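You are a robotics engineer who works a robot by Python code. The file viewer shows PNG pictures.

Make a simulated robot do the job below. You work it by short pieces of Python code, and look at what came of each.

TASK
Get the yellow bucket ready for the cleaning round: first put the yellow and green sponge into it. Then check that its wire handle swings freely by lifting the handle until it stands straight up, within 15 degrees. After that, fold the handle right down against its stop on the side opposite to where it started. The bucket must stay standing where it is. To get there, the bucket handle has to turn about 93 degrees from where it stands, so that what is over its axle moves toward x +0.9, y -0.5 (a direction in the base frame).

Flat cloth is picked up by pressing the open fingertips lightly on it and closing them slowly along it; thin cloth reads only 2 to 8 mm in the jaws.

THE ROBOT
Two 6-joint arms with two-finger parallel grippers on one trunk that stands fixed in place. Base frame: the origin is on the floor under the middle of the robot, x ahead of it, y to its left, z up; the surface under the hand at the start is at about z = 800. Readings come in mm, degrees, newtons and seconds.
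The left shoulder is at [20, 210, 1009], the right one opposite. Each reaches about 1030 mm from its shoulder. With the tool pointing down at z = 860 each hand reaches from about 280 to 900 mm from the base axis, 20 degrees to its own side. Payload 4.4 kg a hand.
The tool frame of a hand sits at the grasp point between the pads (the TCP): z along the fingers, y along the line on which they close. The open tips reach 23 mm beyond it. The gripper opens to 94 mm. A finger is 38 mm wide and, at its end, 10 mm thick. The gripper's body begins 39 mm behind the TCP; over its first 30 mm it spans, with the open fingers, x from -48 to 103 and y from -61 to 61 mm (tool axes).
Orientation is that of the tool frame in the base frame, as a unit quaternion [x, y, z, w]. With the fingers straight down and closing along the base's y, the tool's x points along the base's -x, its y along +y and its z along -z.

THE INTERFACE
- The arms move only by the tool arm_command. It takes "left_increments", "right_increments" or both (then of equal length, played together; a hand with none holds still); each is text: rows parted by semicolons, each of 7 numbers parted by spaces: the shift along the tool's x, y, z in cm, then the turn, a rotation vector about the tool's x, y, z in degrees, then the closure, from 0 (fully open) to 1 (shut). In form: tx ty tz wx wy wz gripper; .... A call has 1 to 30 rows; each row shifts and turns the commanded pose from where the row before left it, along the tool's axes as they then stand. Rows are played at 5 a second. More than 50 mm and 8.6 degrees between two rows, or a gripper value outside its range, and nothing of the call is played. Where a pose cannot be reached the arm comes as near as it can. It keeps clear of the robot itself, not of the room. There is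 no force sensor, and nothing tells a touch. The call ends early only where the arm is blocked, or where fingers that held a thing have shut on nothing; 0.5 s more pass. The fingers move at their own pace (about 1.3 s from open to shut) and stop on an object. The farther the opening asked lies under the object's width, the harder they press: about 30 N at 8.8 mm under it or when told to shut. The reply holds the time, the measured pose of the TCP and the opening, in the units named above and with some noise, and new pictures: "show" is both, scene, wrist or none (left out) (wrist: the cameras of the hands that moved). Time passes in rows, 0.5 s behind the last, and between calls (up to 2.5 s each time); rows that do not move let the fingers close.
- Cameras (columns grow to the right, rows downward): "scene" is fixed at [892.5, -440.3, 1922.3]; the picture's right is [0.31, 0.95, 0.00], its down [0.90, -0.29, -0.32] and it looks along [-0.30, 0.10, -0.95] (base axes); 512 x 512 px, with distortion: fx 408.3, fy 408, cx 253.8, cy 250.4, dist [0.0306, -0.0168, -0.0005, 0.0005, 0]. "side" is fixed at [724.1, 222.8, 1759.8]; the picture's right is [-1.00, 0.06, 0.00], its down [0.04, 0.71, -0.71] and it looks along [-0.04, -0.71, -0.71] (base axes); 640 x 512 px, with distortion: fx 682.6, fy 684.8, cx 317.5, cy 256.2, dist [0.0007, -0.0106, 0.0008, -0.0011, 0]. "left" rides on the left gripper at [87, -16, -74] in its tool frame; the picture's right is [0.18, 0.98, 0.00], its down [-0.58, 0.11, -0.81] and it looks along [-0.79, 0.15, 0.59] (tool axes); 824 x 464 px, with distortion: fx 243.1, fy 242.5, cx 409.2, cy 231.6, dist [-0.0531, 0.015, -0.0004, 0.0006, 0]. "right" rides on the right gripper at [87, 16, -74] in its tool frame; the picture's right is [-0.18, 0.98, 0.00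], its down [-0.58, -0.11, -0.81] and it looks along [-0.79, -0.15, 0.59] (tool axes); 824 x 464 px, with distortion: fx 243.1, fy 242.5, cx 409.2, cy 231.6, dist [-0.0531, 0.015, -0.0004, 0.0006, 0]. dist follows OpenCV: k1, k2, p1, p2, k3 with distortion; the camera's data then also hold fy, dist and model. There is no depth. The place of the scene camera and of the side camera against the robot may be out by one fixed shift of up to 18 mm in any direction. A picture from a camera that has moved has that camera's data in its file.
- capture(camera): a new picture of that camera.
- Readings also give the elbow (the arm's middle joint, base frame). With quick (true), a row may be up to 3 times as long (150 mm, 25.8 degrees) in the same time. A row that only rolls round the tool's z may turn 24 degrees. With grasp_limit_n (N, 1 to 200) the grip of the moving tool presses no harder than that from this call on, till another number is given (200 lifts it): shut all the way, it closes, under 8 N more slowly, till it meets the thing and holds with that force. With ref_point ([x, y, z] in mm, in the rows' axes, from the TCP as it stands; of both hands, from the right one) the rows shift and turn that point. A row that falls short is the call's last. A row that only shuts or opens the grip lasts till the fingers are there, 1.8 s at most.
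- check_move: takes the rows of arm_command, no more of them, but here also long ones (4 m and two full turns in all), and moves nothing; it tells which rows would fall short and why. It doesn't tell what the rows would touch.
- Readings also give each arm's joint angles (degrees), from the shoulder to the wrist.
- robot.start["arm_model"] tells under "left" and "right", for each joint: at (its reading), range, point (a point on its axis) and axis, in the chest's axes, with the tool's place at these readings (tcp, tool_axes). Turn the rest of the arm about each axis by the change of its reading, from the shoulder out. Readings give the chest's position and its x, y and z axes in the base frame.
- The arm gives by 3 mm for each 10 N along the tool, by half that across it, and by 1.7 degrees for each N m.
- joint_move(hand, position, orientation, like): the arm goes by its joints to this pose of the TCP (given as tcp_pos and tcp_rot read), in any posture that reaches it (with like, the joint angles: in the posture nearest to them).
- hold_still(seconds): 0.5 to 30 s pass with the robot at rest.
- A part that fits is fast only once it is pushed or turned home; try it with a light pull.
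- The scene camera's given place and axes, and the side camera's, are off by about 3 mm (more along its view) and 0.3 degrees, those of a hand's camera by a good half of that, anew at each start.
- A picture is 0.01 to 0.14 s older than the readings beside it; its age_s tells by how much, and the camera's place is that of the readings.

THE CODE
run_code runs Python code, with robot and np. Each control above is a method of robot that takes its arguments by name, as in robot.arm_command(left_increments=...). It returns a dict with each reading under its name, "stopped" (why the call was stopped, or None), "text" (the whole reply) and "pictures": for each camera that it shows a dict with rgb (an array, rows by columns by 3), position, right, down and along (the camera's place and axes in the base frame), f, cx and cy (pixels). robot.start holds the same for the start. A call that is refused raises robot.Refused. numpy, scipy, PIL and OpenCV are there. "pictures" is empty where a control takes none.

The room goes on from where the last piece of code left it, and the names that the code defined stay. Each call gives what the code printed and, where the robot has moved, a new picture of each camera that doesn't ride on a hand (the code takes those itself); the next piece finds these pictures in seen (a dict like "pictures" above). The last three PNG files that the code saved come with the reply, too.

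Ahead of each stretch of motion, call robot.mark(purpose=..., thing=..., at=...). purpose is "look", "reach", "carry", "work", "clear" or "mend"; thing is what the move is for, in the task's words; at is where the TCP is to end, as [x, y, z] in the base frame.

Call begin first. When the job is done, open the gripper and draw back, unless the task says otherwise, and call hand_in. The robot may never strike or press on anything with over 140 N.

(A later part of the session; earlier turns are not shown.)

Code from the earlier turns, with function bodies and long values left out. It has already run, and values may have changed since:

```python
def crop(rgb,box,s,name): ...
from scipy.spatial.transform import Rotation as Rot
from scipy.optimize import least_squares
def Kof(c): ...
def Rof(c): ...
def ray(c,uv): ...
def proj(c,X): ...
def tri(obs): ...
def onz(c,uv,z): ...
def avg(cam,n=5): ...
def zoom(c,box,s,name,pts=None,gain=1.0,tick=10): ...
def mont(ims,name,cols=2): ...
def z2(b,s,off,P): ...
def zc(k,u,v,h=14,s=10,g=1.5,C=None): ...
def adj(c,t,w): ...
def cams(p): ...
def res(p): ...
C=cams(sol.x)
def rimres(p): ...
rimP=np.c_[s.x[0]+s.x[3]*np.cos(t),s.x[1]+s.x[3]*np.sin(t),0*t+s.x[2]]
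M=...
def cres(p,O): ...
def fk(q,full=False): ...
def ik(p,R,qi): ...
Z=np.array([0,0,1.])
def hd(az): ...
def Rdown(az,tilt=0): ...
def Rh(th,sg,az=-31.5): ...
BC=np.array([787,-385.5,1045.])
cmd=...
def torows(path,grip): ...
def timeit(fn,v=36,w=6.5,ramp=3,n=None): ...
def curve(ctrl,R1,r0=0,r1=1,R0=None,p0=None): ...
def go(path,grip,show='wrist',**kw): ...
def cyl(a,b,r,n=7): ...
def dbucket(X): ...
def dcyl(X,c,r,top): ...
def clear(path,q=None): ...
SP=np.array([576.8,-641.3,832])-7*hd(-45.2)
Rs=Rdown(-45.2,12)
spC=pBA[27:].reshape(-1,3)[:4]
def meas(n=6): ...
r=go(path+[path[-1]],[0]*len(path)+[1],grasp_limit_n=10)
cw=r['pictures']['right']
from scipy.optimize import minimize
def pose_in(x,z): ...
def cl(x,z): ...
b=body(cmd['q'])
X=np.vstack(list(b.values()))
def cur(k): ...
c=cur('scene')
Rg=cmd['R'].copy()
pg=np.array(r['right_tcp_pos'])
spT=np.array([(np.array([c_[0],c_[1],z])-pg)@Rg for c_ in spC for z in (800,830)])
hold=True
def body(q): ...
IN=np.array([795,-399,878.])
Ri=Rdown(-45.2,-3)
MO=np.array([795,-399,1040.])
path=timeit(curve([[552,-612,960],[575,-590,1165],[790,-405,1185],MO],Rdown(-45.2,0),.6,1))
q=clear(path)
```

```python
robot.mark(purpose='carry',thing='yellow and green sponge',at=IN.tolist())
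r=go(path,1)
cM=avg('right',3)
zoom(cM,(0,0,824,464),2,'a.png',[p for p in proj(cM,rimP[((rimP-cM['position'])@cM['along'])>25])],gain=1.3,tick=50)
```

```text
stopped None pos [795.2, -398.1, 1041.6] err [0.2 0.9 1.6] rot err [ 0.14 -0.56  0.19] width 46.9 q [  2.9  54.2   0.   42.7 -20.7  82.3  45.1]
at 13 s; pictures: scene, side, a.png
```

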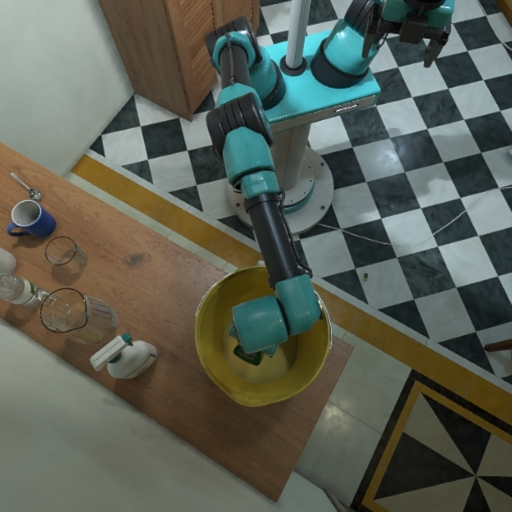

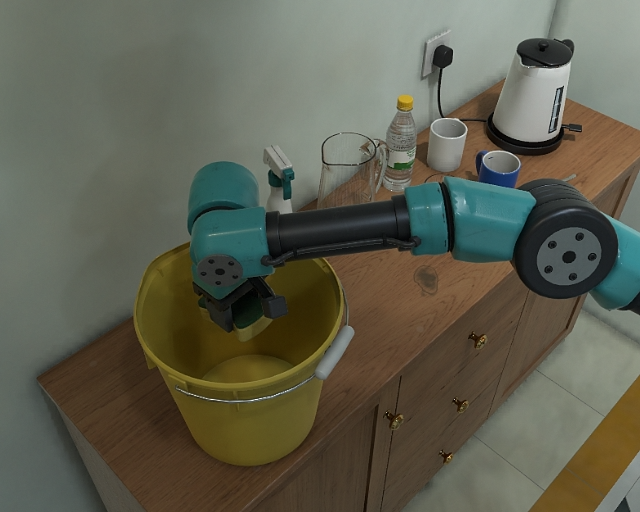

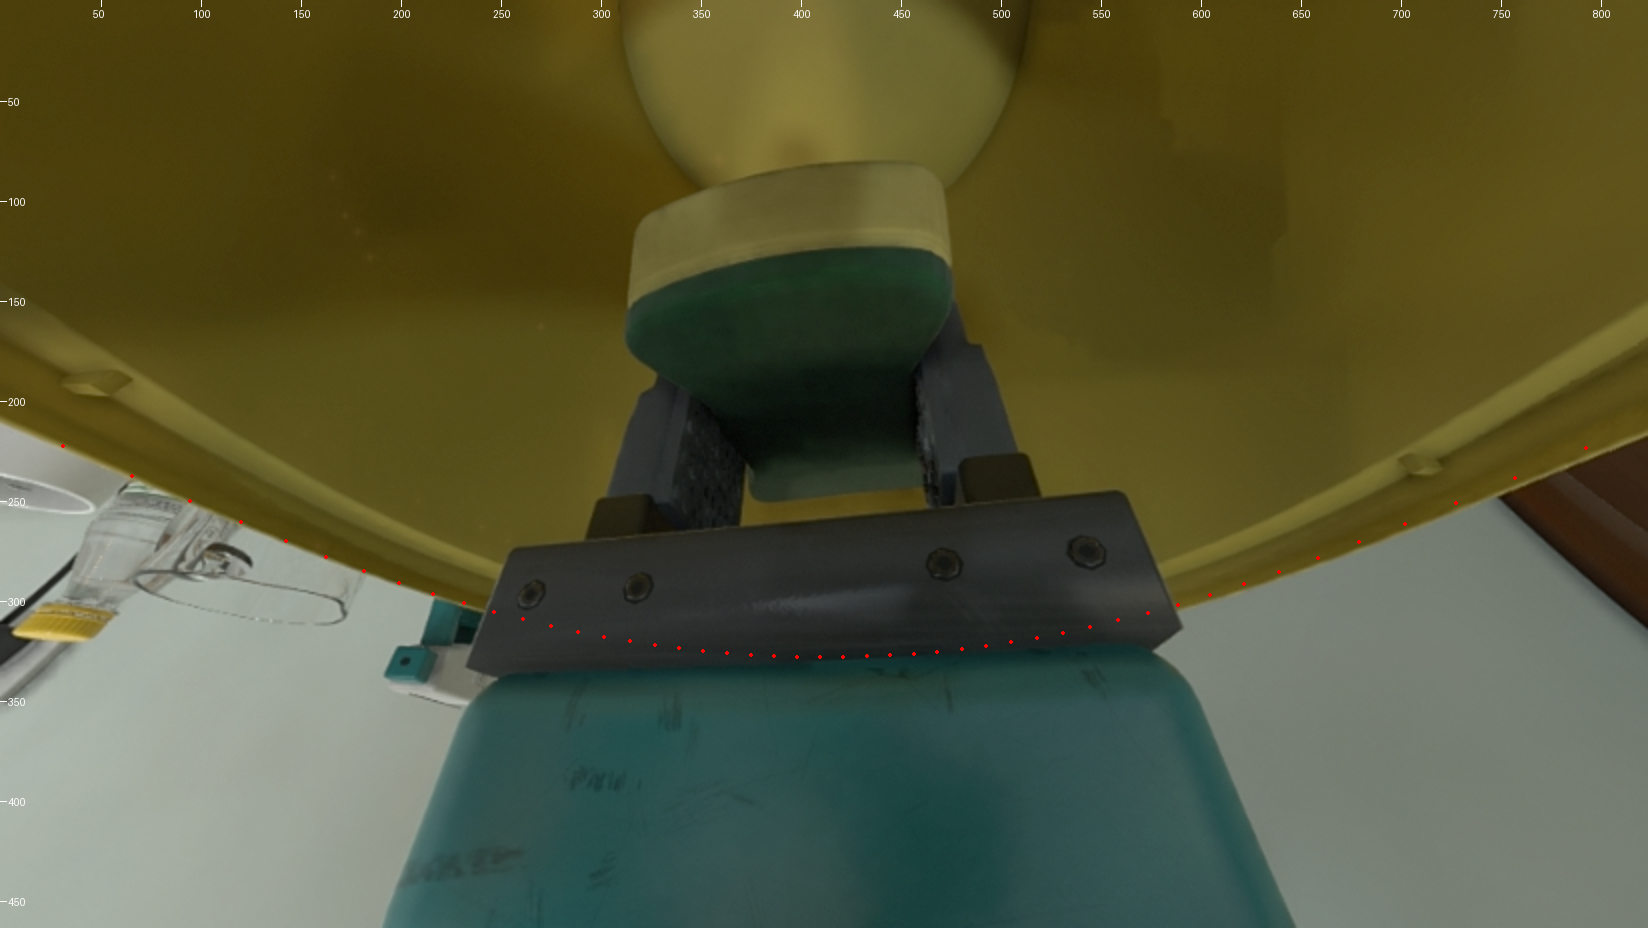

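```python
path=timeit(curve([IN],Ri),v=28,ramp=3)
r=go(path,1)
cw=r['pictures']['right']
zoom(cw,(0,0,824,464),1,'a.png',gain=1.3,tick=50)
c=cur('side');zoom(c,(120,200,420,480),4,'b.png',proj(c,M),gain=1.5,tick=20)
c=cur('left');zoom(c,(220,80,420,280),5,'c.png',proj(c,M),gain=1.5,tick=20)
```

```text
stopped None pos [795.4, -399.4, 877.0] err [ 0.4 -0.4 -1. ] rot err [ 0.36 -0.05  0.09] width 46.9 q [  7.3  61.3   0.   50.7 -19.7  69.2  45.6]
at 15 s; pictures: scene, side, a.png, b.png, c.png
```

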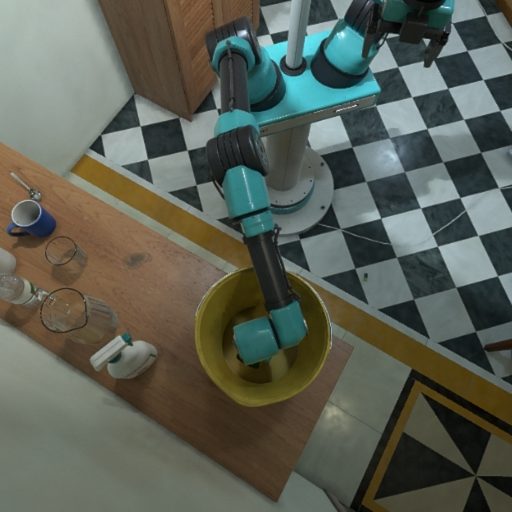

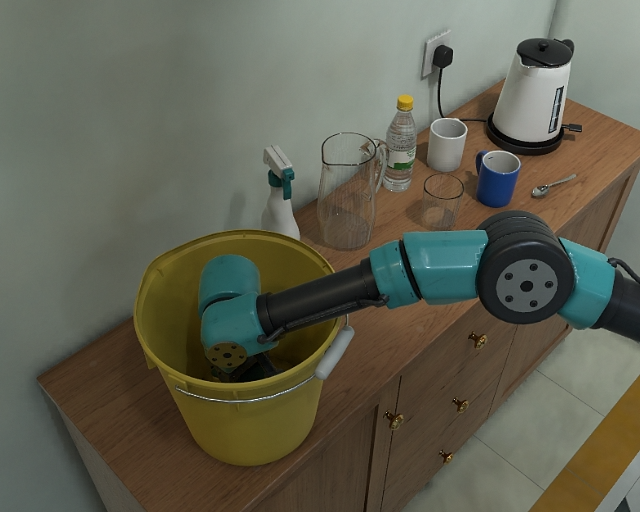

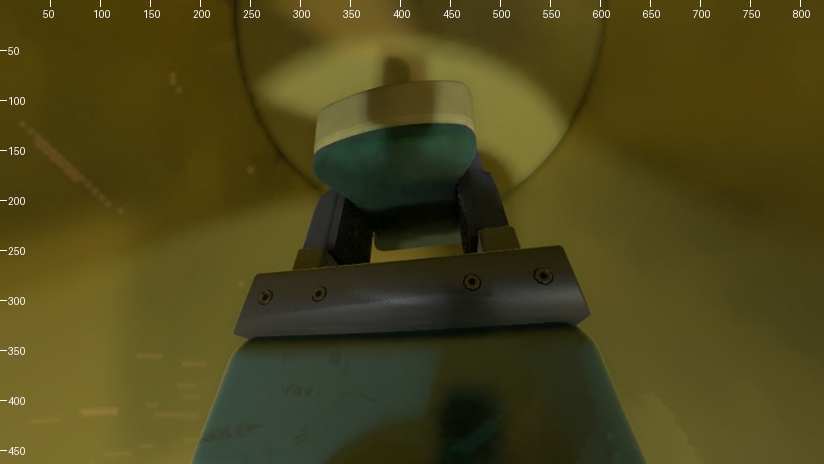

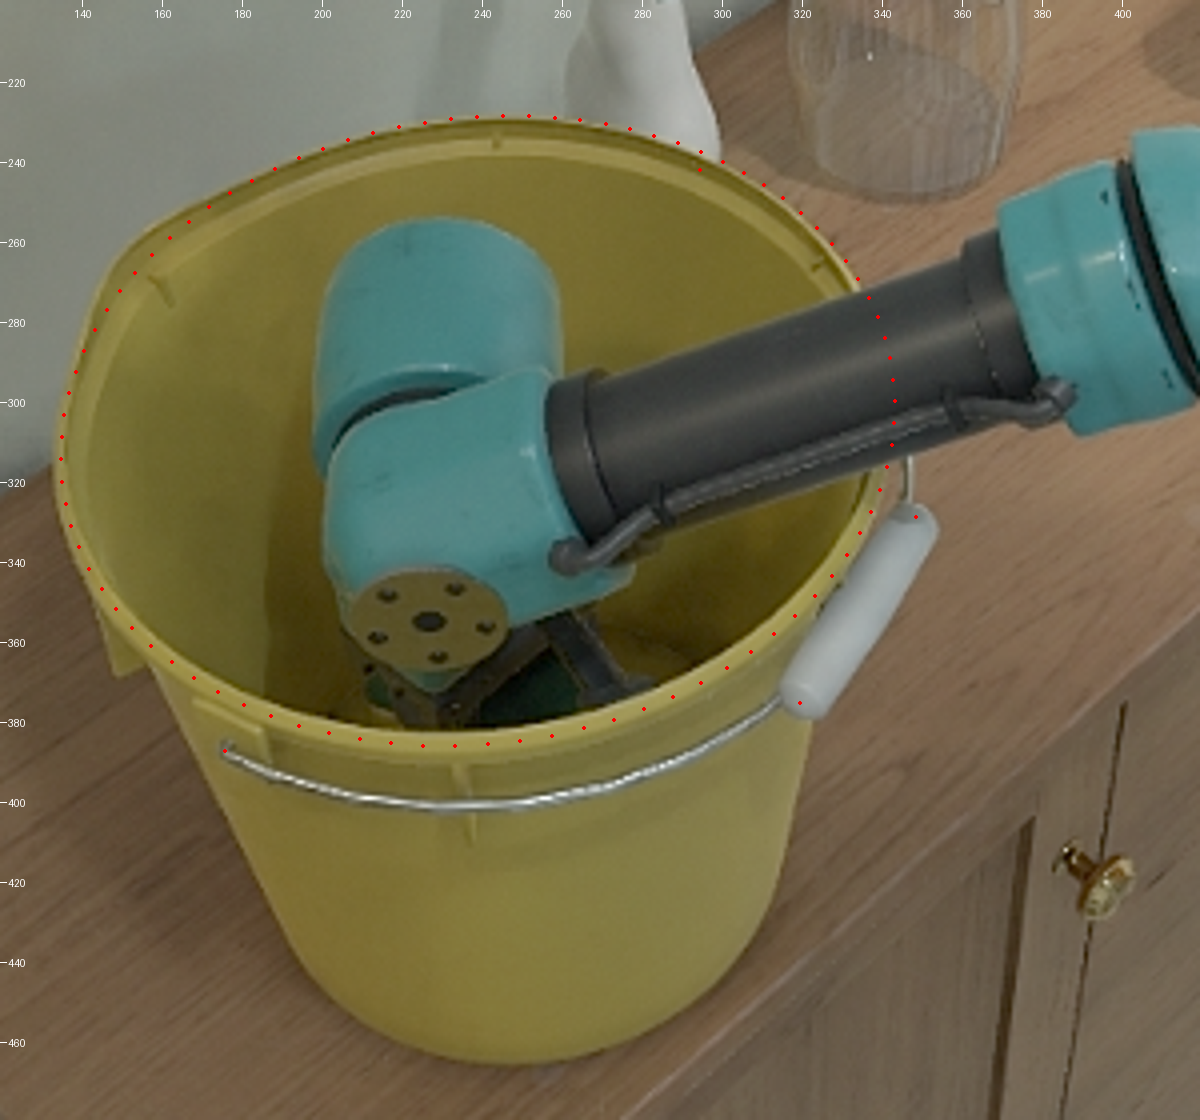

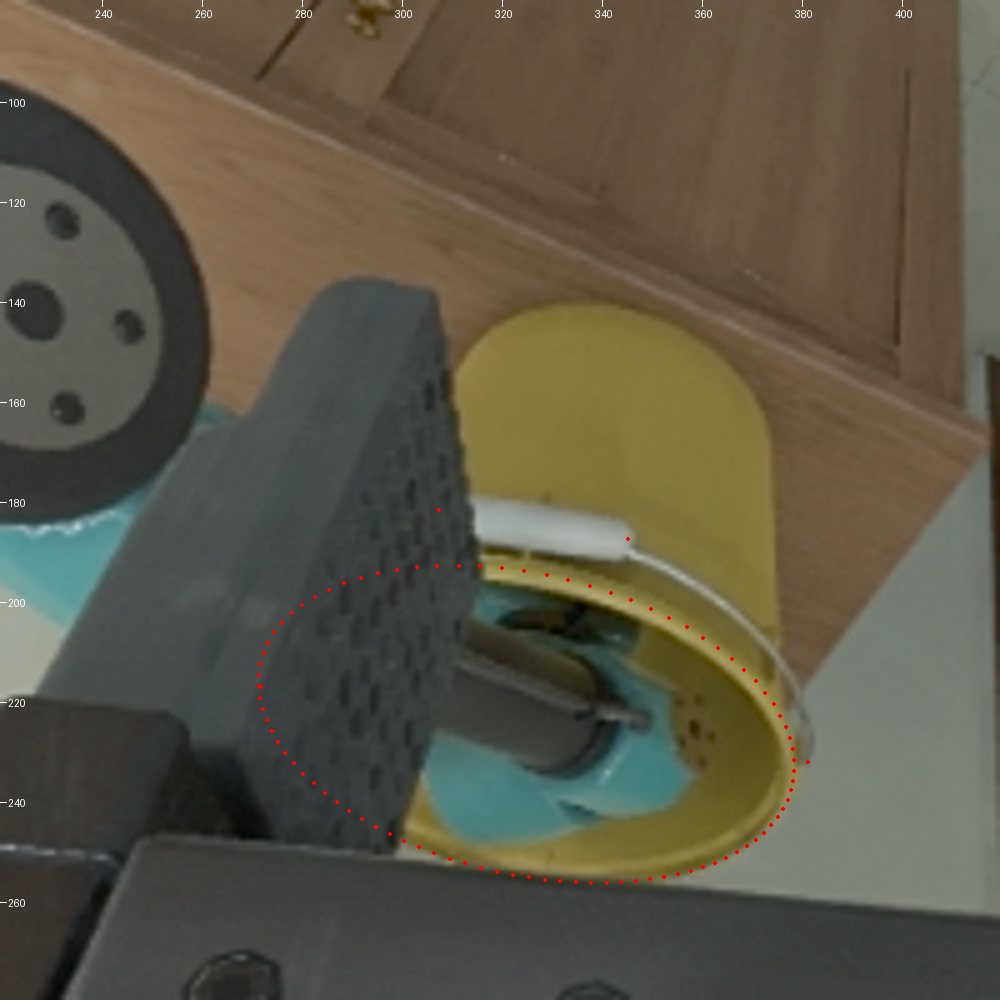

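```python
UP=np.array([792,-396,1080.])
robot.mark(purpose='clear',thing='yellow and green sponge',at=UP.tolist())
path=timeit(curve([UP],Rdown(-45.2,2)),v=34,ramp=3)
r=go([(cmd['p'],cmd['R'])]+path,0.12)
hold=False
cw=r['pictures']['right']
zoom(cw,(0,0,824,464),1,'a.png',gain=1.3,tick=50)
RH=144.5;AZ=-31.5;u=hd(AZ);a_=np.cross(Z,u)
G0=np.array([664,-309.4,1037.8])
def dn(th):
    t=np.radians(th);return u*np.cos(t)-Z*np.sin(t),u*np.sin(t)+Z*np.cos(t)
d,n=dn(45);OP=50
HK=G0+(7-23)*d+(OP/2-13)*n
PRE=HK-50*d
path=timeit(curve([[785,-390,1150],[690,-325,1175],PRE-25*d+15*Z,PRE],Rh(45,-1),.12,.85),v=34,w=7.5)
clear(path);print(HK,PRE)
```

```text
stopped None pos [791.2, -395.9, 1079.5] err [-0.8  0.1 -0.5] rot err [-0.11 -0.06  0.09] width 83.0 q [  1.5  52.4   0.   41.4 -21.6  84.4  45.3]
[ 791. -395. 1091.] [  1.  52.   0.  40. -21.  86.  45.] e0.0 {'wrist': 162, 'fore': 173, 'hand': 81} jug 324 spray 192
[ 786. -391. 1111.] [  0.  51.   0.  39. -21.  88.  45.] e0.0 {'wrist': 182, 'fore': 190, 'hand': 98} jug 333 spray 201
[ 772. -382. 1139.] [ -1.  48.   0.  43. -22.  88.  45.] e0.0 {'wrist': 205, 'fore': 216, 'hand': 118} jug 349 spray 221
[ 758. -372. 1153.] [ -3.  44.   0.  50. -26.  85.  42.] e0.0 {'wrist': 212, 'fore': 226, 'hand': 123} jug 365 spray 239
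[ 747. -364. 1159.] [ -4.  41.   0.  57. -29.  82.  38.] e0.0 {'wrist': 212, 'fore': 226, 'hand': 121} jug 378 spray 254
[ 736. -356. 1163.] [ -5.  38.   0.  64. -33.  78.  35.] e0.0 {'wrist': 212, 'fore': 225, 'hand': 118} jug 389 spray 267
[ 726. -350. 1165.] [ -7.  36.   0.  70. -36.  75.  33.] e0.0 {'wrist': 211, 'fore': 224, 'hand': 116} jug 396 spray 280
[ 716. -343. 1166.] [ -8.  33.   0.  75. -40.  72.  30.] e0.0 {'wrist': 210, 'fore': 223, 'hand': 115} jug 398 spray 293
[ 708. -337. 1167.] [ -8.  31.   0.  80. -43.  69.  27.] e0.0 {'wrist': 210, 'fore': 223, 'hand': 115} jug 400 spray 302
[ 699. -332. 1166.] [ -9.  29.   0.  85. -47.  66.  25.] e0.0 {'wrist': 210, 'fore': 224, 'hand': 114} jug 403 spray 308
[ 691. -327. 1165.] [-10.  27.   0.  90. -52.  63.  23.] e0.0 {'wrist': 210, 'fore': 225, 'hand': 114} jug 405 spray 312
[ 683. -321. 1164.] [-10.  26.   0.  94. -56.  60.  21.] e0.0 {'wrist': 211, 'fore': 226, 'hand': 113} jug 408 spray 316
[ 675. -316. 1161.] [-10.  24.   0.  99. -61.  57.  19.] e0.0 {'wrist': 211, 'fore': 228, 'hand': 113} jug 411 spray 320
[ 667. -311. 1158.] [-10.  22.   0. 103. -65.  54.  18.] e0.0 {'wrist': 212, 'fore': 230, 'hand': 114} jug 415 spray 324
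[ 659. -306. 1154.] [-10.  21.   0. 108. -71.  51.  17.] e0.0 {'wrist': 213, 'fore': 233, 'hand': 115} jug 418 spray 328
[ 649. -300. 1148.] [-10.  19.   0. 112. -77.  48.  16.] e0.0 {'wrist': 214, 'fore': 236, 'hand': 116} jug 413 spray 334
[ 640. -295. 1140.] [ -9.  18.   0. 116. -84.  45.  16.] e0.0 {'wrist': 214, 'fore': 238, 'hand': 117} jug 409 spray 339
[ 630. -288. 1124.] [ -8.  17.   0. 121. -93.  42.  18.] e0.0 {'wrist': 211, 'fore': 238, 'hand': 114} jug 403 spray 343
[ 628. -287. 1103.] [ -6.  18.   0. 123. -97.  41.  22.] e0.0 {'wrist': 198, 'fore': 228, 'hand': 100} jug 397 spray 337
[ 631. -289. 1093.] [ -5.  19.   0. 123. -99.  41.  24.] e0.0 {'wrist': 188, 'fore': 220, 'hand': 91} jug 391 spray 331
[ 661.59 -307.92 1057.6 ] [ 631.44 -289.45 1092.95]
at 18 s; pictures: scene, side, a.png
```

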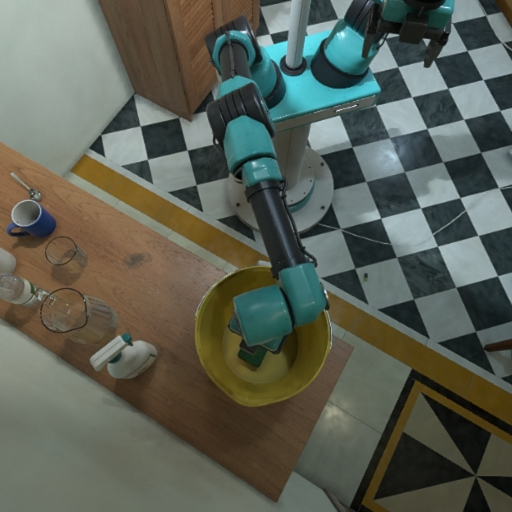

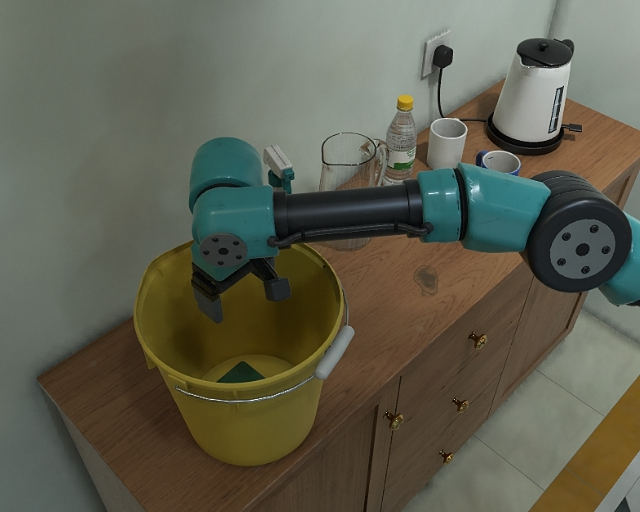

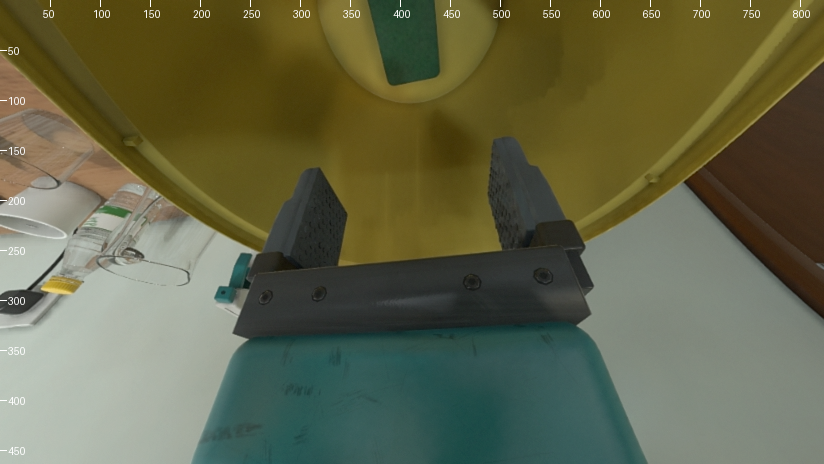

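```python
cU=avg('right',3)
PRE=HK-40*d
path=timeit(curve([[782,-389,1130],[690,-325,1150],PRE-22*d+10*Z,PRE],Rh(45,-1),.04,.9),v=34,w=7.5)
robot.mark(purpose='reach',thing='bucket handle',at=HK.tolist())
g=np.interp(np.arange(len(path)),[2,10],[.12,1-OP/94])
r=go(path,g)
cP=avg('right',4)
def gripM(G,L=42.5,rad=9):
    return np.array([G+sg*L*a_+rad*(u*np.cos(t)+Z*np.sin(t)) for sg in (-1,1) for t in np.linspace(0,6.283,13)])
def vis(c,X): return proj(c,X[((X-c['position'])@c['along'])>.35*np.linalg.norm(X-c['position'],axis=1)])
zoom(cP,(0,0,824,464),2,'a.png',vis(cP,np.r_[M,gripM(G0)]),gain=1.3,tick=50)
```

```text
stopped None pos [637.8, -294.3, 1086.1] err [ 0.33 -1.16  0.22] rot err [ 0.24 -0.08  0.18] width 49.7 q [  -4.3   20.4    0.   122.4 -100.9   40.2   25.3]
at 22 s; pictures: scene, side, a.png
```

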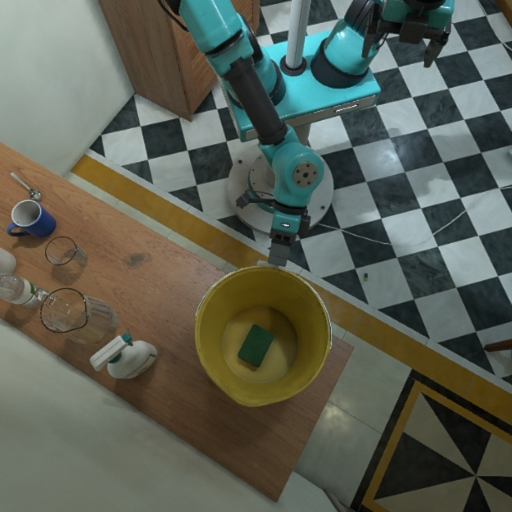

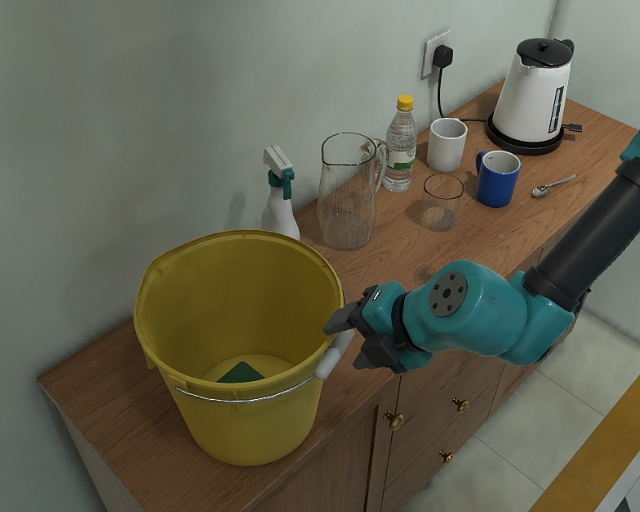

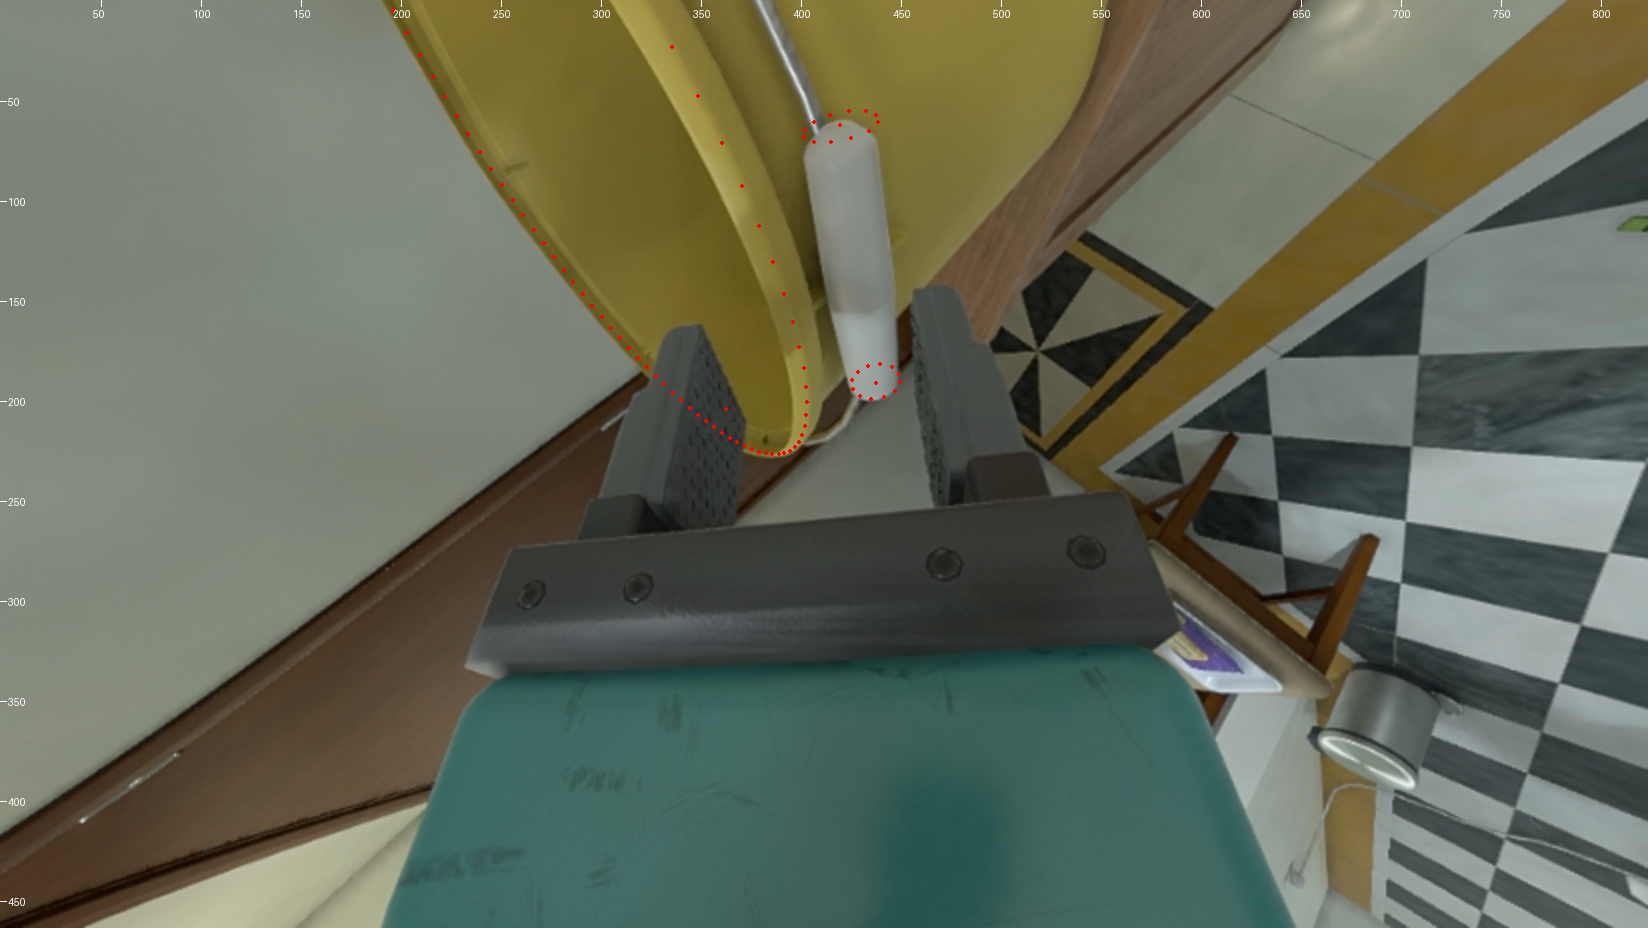

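```python
def circ(r,z,c=(786.5,-385.3),a0=0,a1=360,st=3):
    t=np.radians(np.arange(a0,a1,st));return np.c_[c[0]+r*np.cos(t),c[1]+r*np.sin(t),0*t+z]
X=np.r_[circ(139.5,1056,a0=100,a1=200),circ(136,1063,a0=100,a1=200),gripM(G0,0,10.5),gripM(G0,19,10.2)]
mont([zoom(cP,(340,40,480,240),5,None,gain=1.3),zoom(cP,(340,40,480,240),5,None,vis(cP,X),gain=1.3)],'a.png')
Rt=Rot.from_quat(r['right_tcp_rot']).as_matrix()
print('tcp from cam',cP['position']-Rt@np.array([87,16,-74]),cmd['p'])
```

```text
tcp from cam [ 637.69 -292.08 1087.23] [ 637.47 -293.14 1085.88]
at 22 s; pictures: a.png
```

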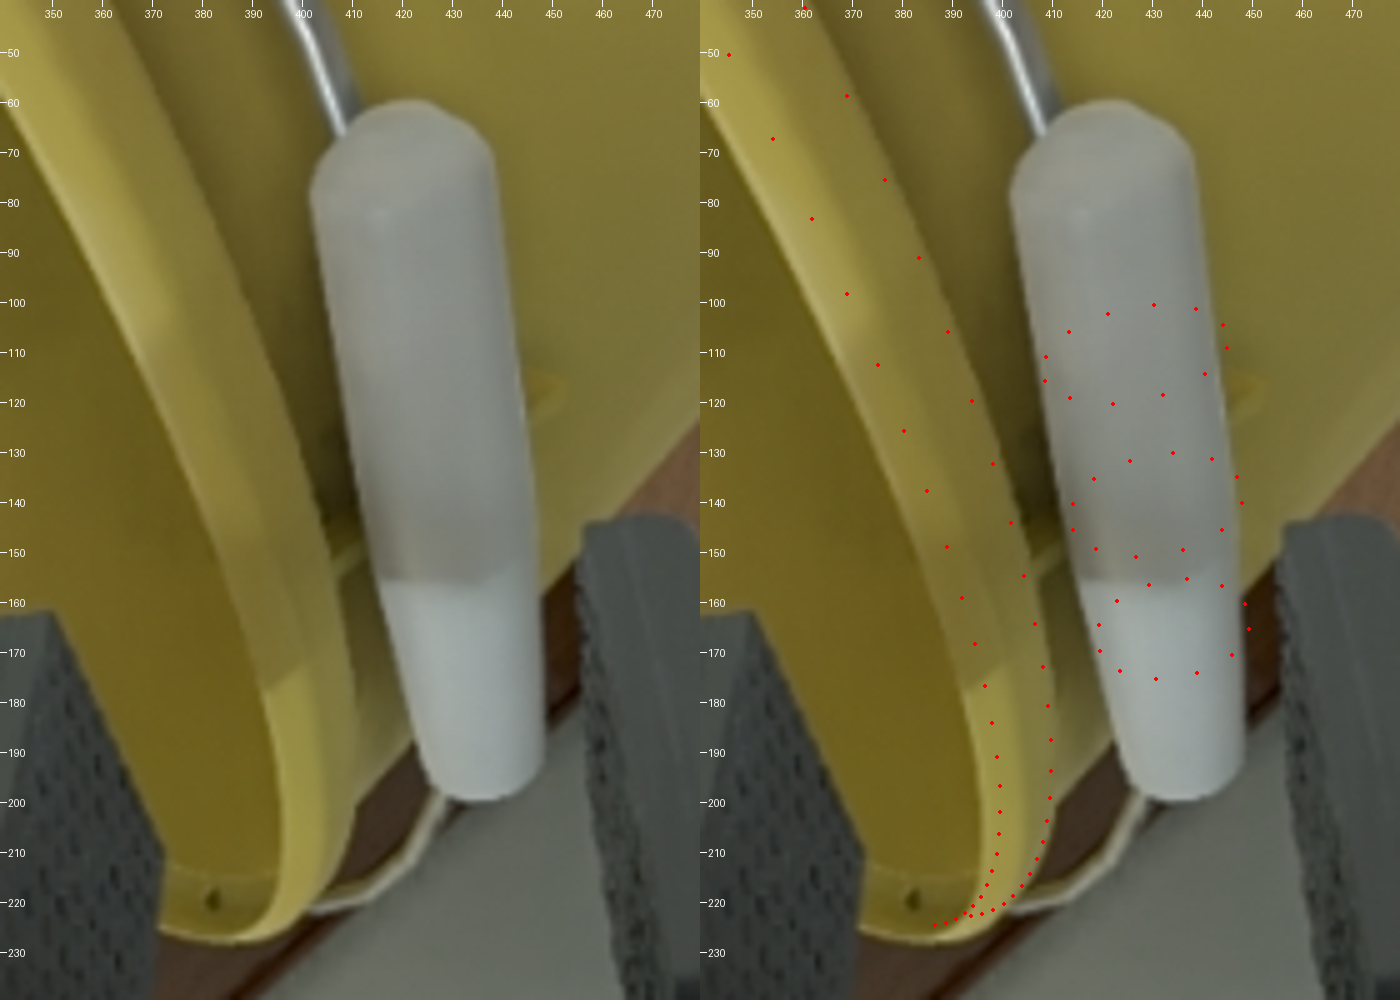

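```python
HK=G0+(7-23)*d+(OP/2-13.5)*n
robot.mark(purpose='reach',thing='bucket handle',at=HK.tolist())
path=timeit(curve([HK],Rh(45,-1)),v=15,ramp=2)
r=go(path,1-OP/94)
cH=avg('right',3)
X=np.r_[circ(139.5,1056,a0=100,a1=200),gripM(G0,0,10.5),gripM(G0,38,9.3)]
zoom(cH,(250,20,600,300),4,'a.png',vis(cH,X),gain=1.3,tick=20)
```

```text
stopped None pos [661.7, -307.9, 1057.5] err [ 0.41 -0.16  0.25] rot err [ 0.22 -0.02  0.32] width 49.7 q [  -1.    24.1    0.   119.9 -105.5   38.5   27.9]
at 23 s; pictures: scene, side, a.png
```

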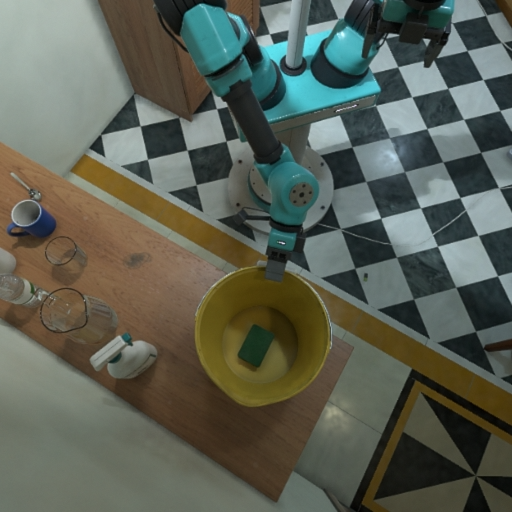

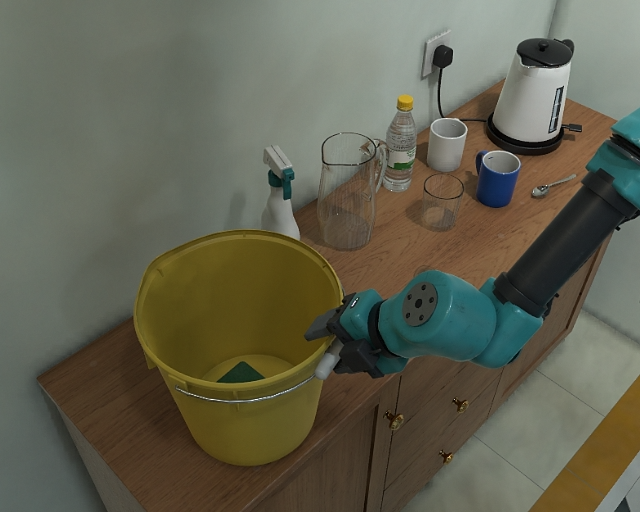

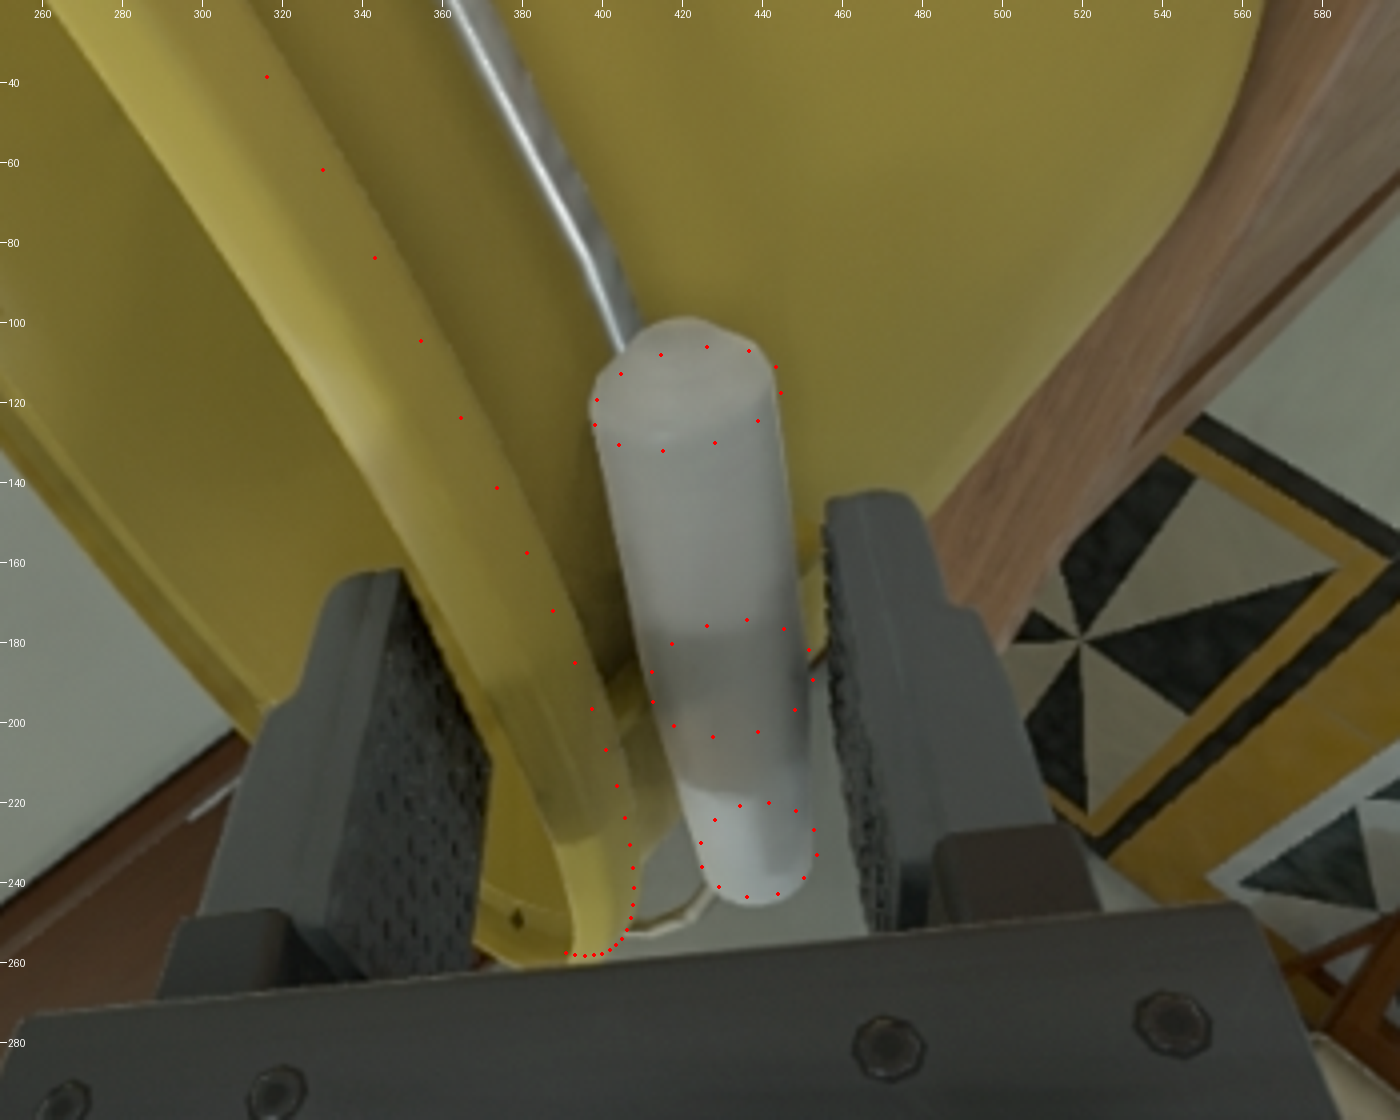

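```python
PV=np.array([787,-384.9,1045.])
def Gat(el): return PV+RH*(-u*np.cos(np.radians(el))+Z*np.sin(np.radians(el)))
def hp(el,th,e,off):
    d,n=dn(th);return Gat(el)+(e-23)*d+off*n,Rh(th,-1)
els=[-2.5,0,3.5,7,10.5,14,18,22,25]
path=[hp(el,45,np.interp(el,[14,25],[6.7,13]),OP/2-11.3) for el in els]
robot.mark(purpose='work',thing='bucket handle',at=hp(90,50,20,0)[0].tolist())
r=go(path,1-OP/94)
def look(el,name='a.png'):
    cw=avg('right',2);X=np.r_[gripM(Gat(el),0,10.5),gripM(Gat(el),38,9.3)]
    cs,cd,cl_=cur('scene'),cur('side'),cur('left');X2=np.r_[X,rimP[::2],M[-2:]]
    mont([zoom(cw,(270,40,570,300),2,None,vis(cw,np.r_[X,rimP]),gain=1.3,tick=50),zoom(cd,(120,190,380,420),3,None,proj(cd,X2),gain=1.5,tick=20),zoom(cs,(180,250,350,420),4,None,proj(cs,X2),gain=1.3,tick=20),zoom(cl_,(260,130,420,280),4,None,proj(cl_,X2),gain=1.3,tick=20)],name)
    return dict(right=cw,scene=cs,side=cd,left=cl_)
L25=look(25)
```

```text
stopped None pos [678.0, -317.4, 1124.4] err [0.43 0.44 1.57] rot err [ 0.11 -0.11  0.25] width 49.8 q [ -4.3  21.5   0.  113.  -90.9  39.2  12.4]
at 25 s; pictures: scene, side, a.png
```

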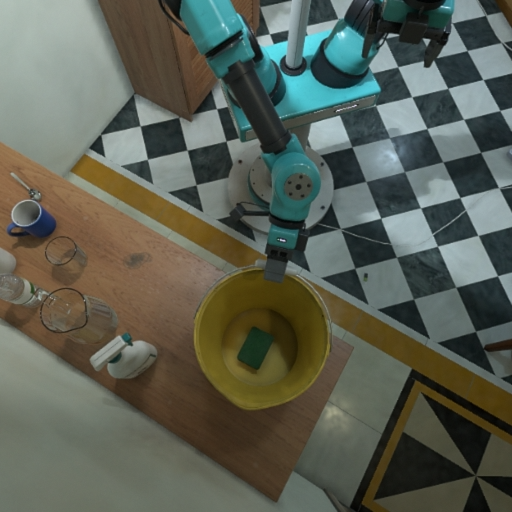

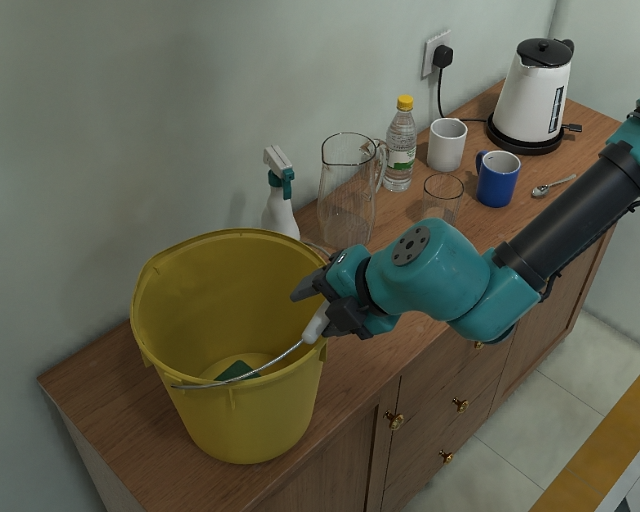

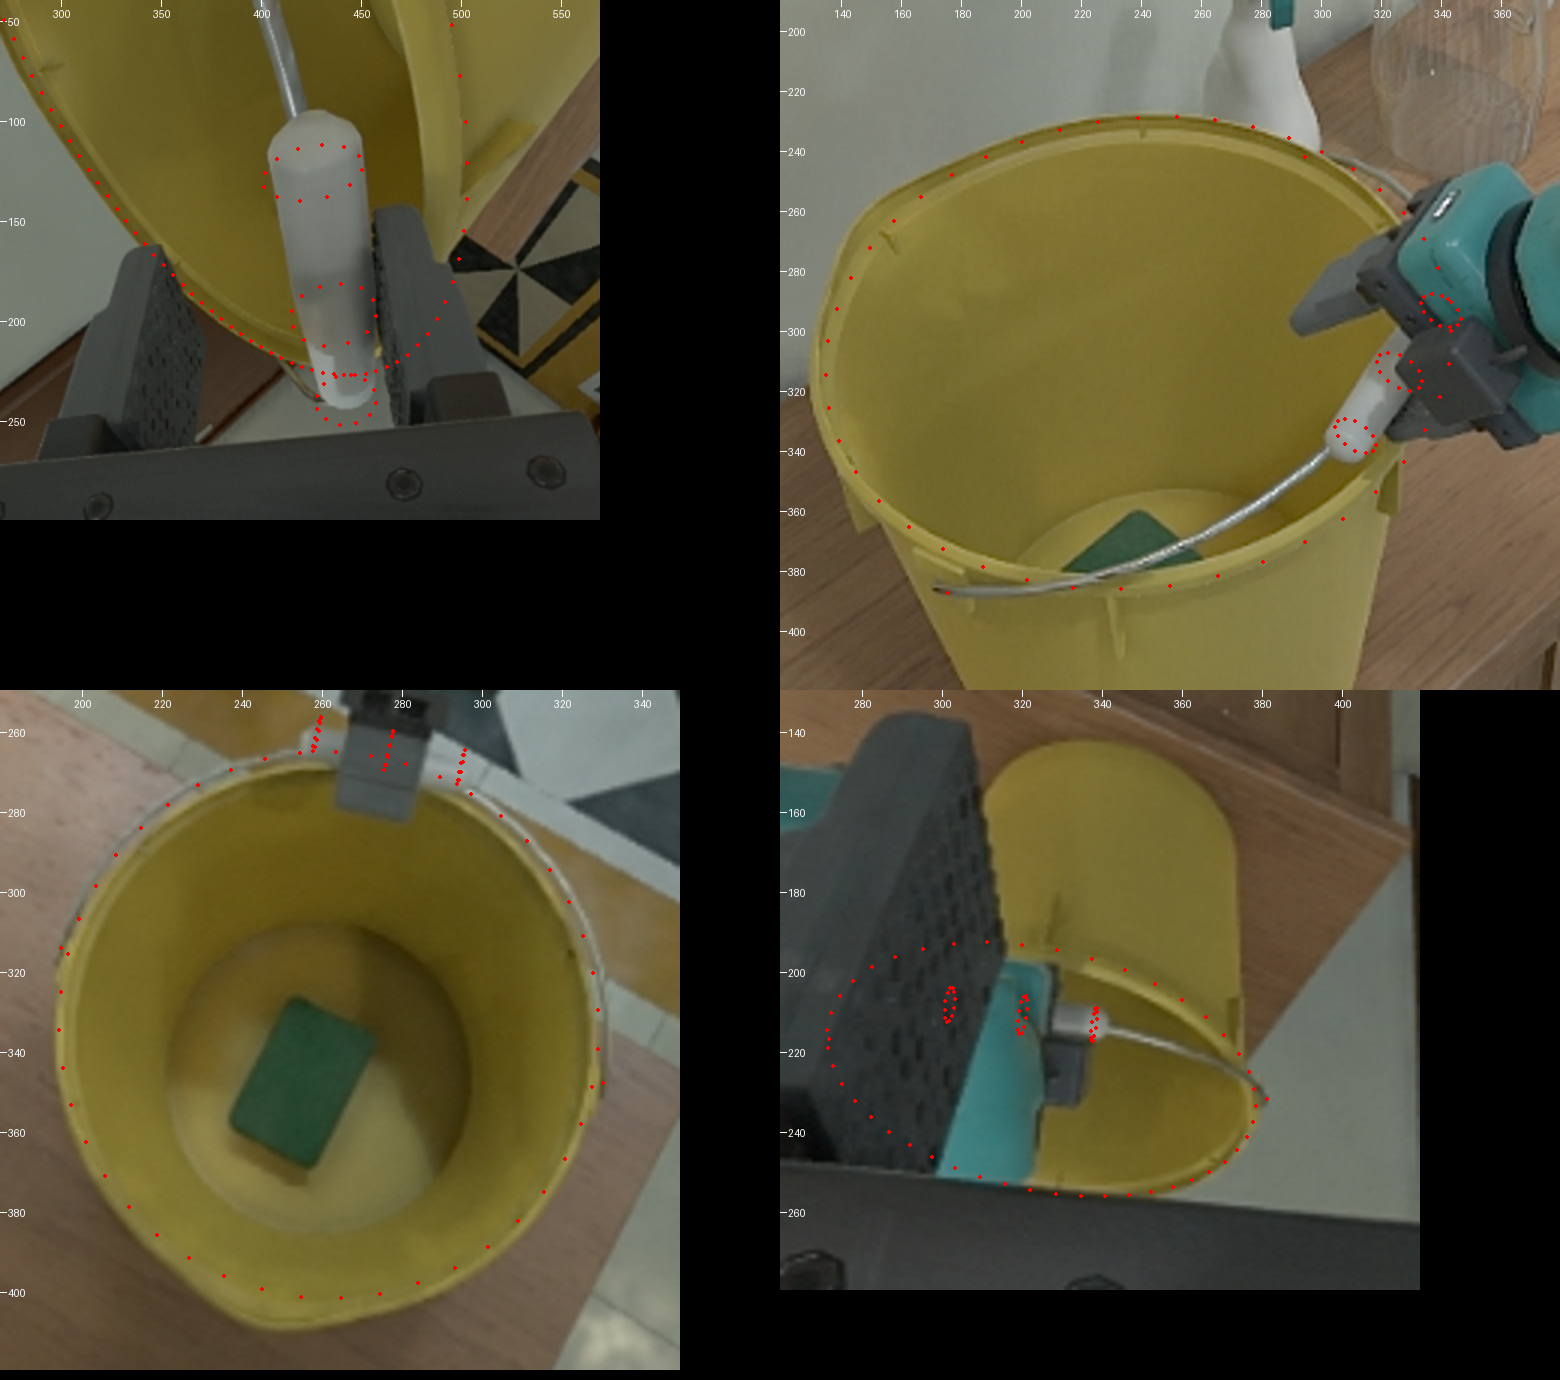

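```python
from scipy.ndimage import map_coordinates,gaussian_filter
def curavg(k,n=3): c=dict(C[k]);c['rgb']=avg(k,n)['rgb'];return c
def yel(c):
    f=c['rgb'].astype(float);return gaussian_filter((f[...,1]-f[...,2])/(f.sum(2)+20),.6)
def edge(Y,p,nn,w=9):
    ts=np.arange(-w,w+.01,.1);v=map_coordinates(Y,[p[1]+ts*nn[1],p[0]+ts*nn[0]],order=1)
    g=-np.gradient(gaussian_filter(v,5));i=np.argmax(g);return p+ts[i]*nn,g[i]
B0=np.array([786.5,-385.3])
def track(cs,guess):
    rows=[];rhs=[]
    for k,z,r0,angs in [('scene',1061,140,np.r_[-112:-62:4,0:48:4]),('side',1062,139,np.r_[-118:-62:4,0:16:4]),('side',803,102,np.r_[45:130:5])]:
        Y0,Y1=yel(C[k]),yel(cs[k]);out=[]
        for an in angs:
            h=hd(an);vals=[]
            for Y,off in ((Y0,np.zeros(2)),(Y1,np.array(guess))):
                X=np.r_[B0+off,z]+r0*h;p=proj(C[k],X)[0];nn=proj(C[k],X+h)[0]-p;nn/=np.linalg.norm(nn)
                e,g=edge(Y,p,nn,4);vals.append(onz(C[k],e,z)@h)
            rows.append(np.r_[h[:2],z<900]);rhs.append(vals[1]-vals[0])
    rows=np.array(rows);rhs=np.array(rhs);o=[]
    for m_ in (rows[:,2]==0,rows[:,2]==1):
        s_=least_squares(lambda x:rows[m_,:2]@x-rhs[m_],guess,loss='soft_l1',f_scale=.5);o.append(s_.x)
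        print('shift',s_.x,'along u %.1f a %.1f'%(s_.x@u[:2],s_.x@a_[:2]),'res %.2f'%np.median(abs(s_.fun)))
    return o[0]
cs={k:curavg(k) for k in ('scene','side')}
sh=track(cs,[5,-3])
rimP0=rimP.copy();M0=M.copy();PV0=PV.copy()
def setshift(sh):
    global rimP,M,PV,BC
    s3=np.r_[sh,0];rimP=rimP0+s3;M=M0+s3;PV=PV0+s3;BC=PV.copy()
setshift(sh)
for el in (22,23,24,25): print(el,(Gat(el)-cmd['p'])@cmd['R'])
L25=look(23.3)
```

```text
shift [ 4.98 -2.67] along u 5.6 a 0.3 res 0.48
shift [ 5.24 -3.09] along u 6.1 a 0.1 res 0.31
22 [-0.33 16.75 16.76]
23 [-0.33 14.42 15.8 ]
24 [-0.33 12.07 14.87]
25 [-0.33  9.71 13.99]
at 25 s; pictures: a.png
```

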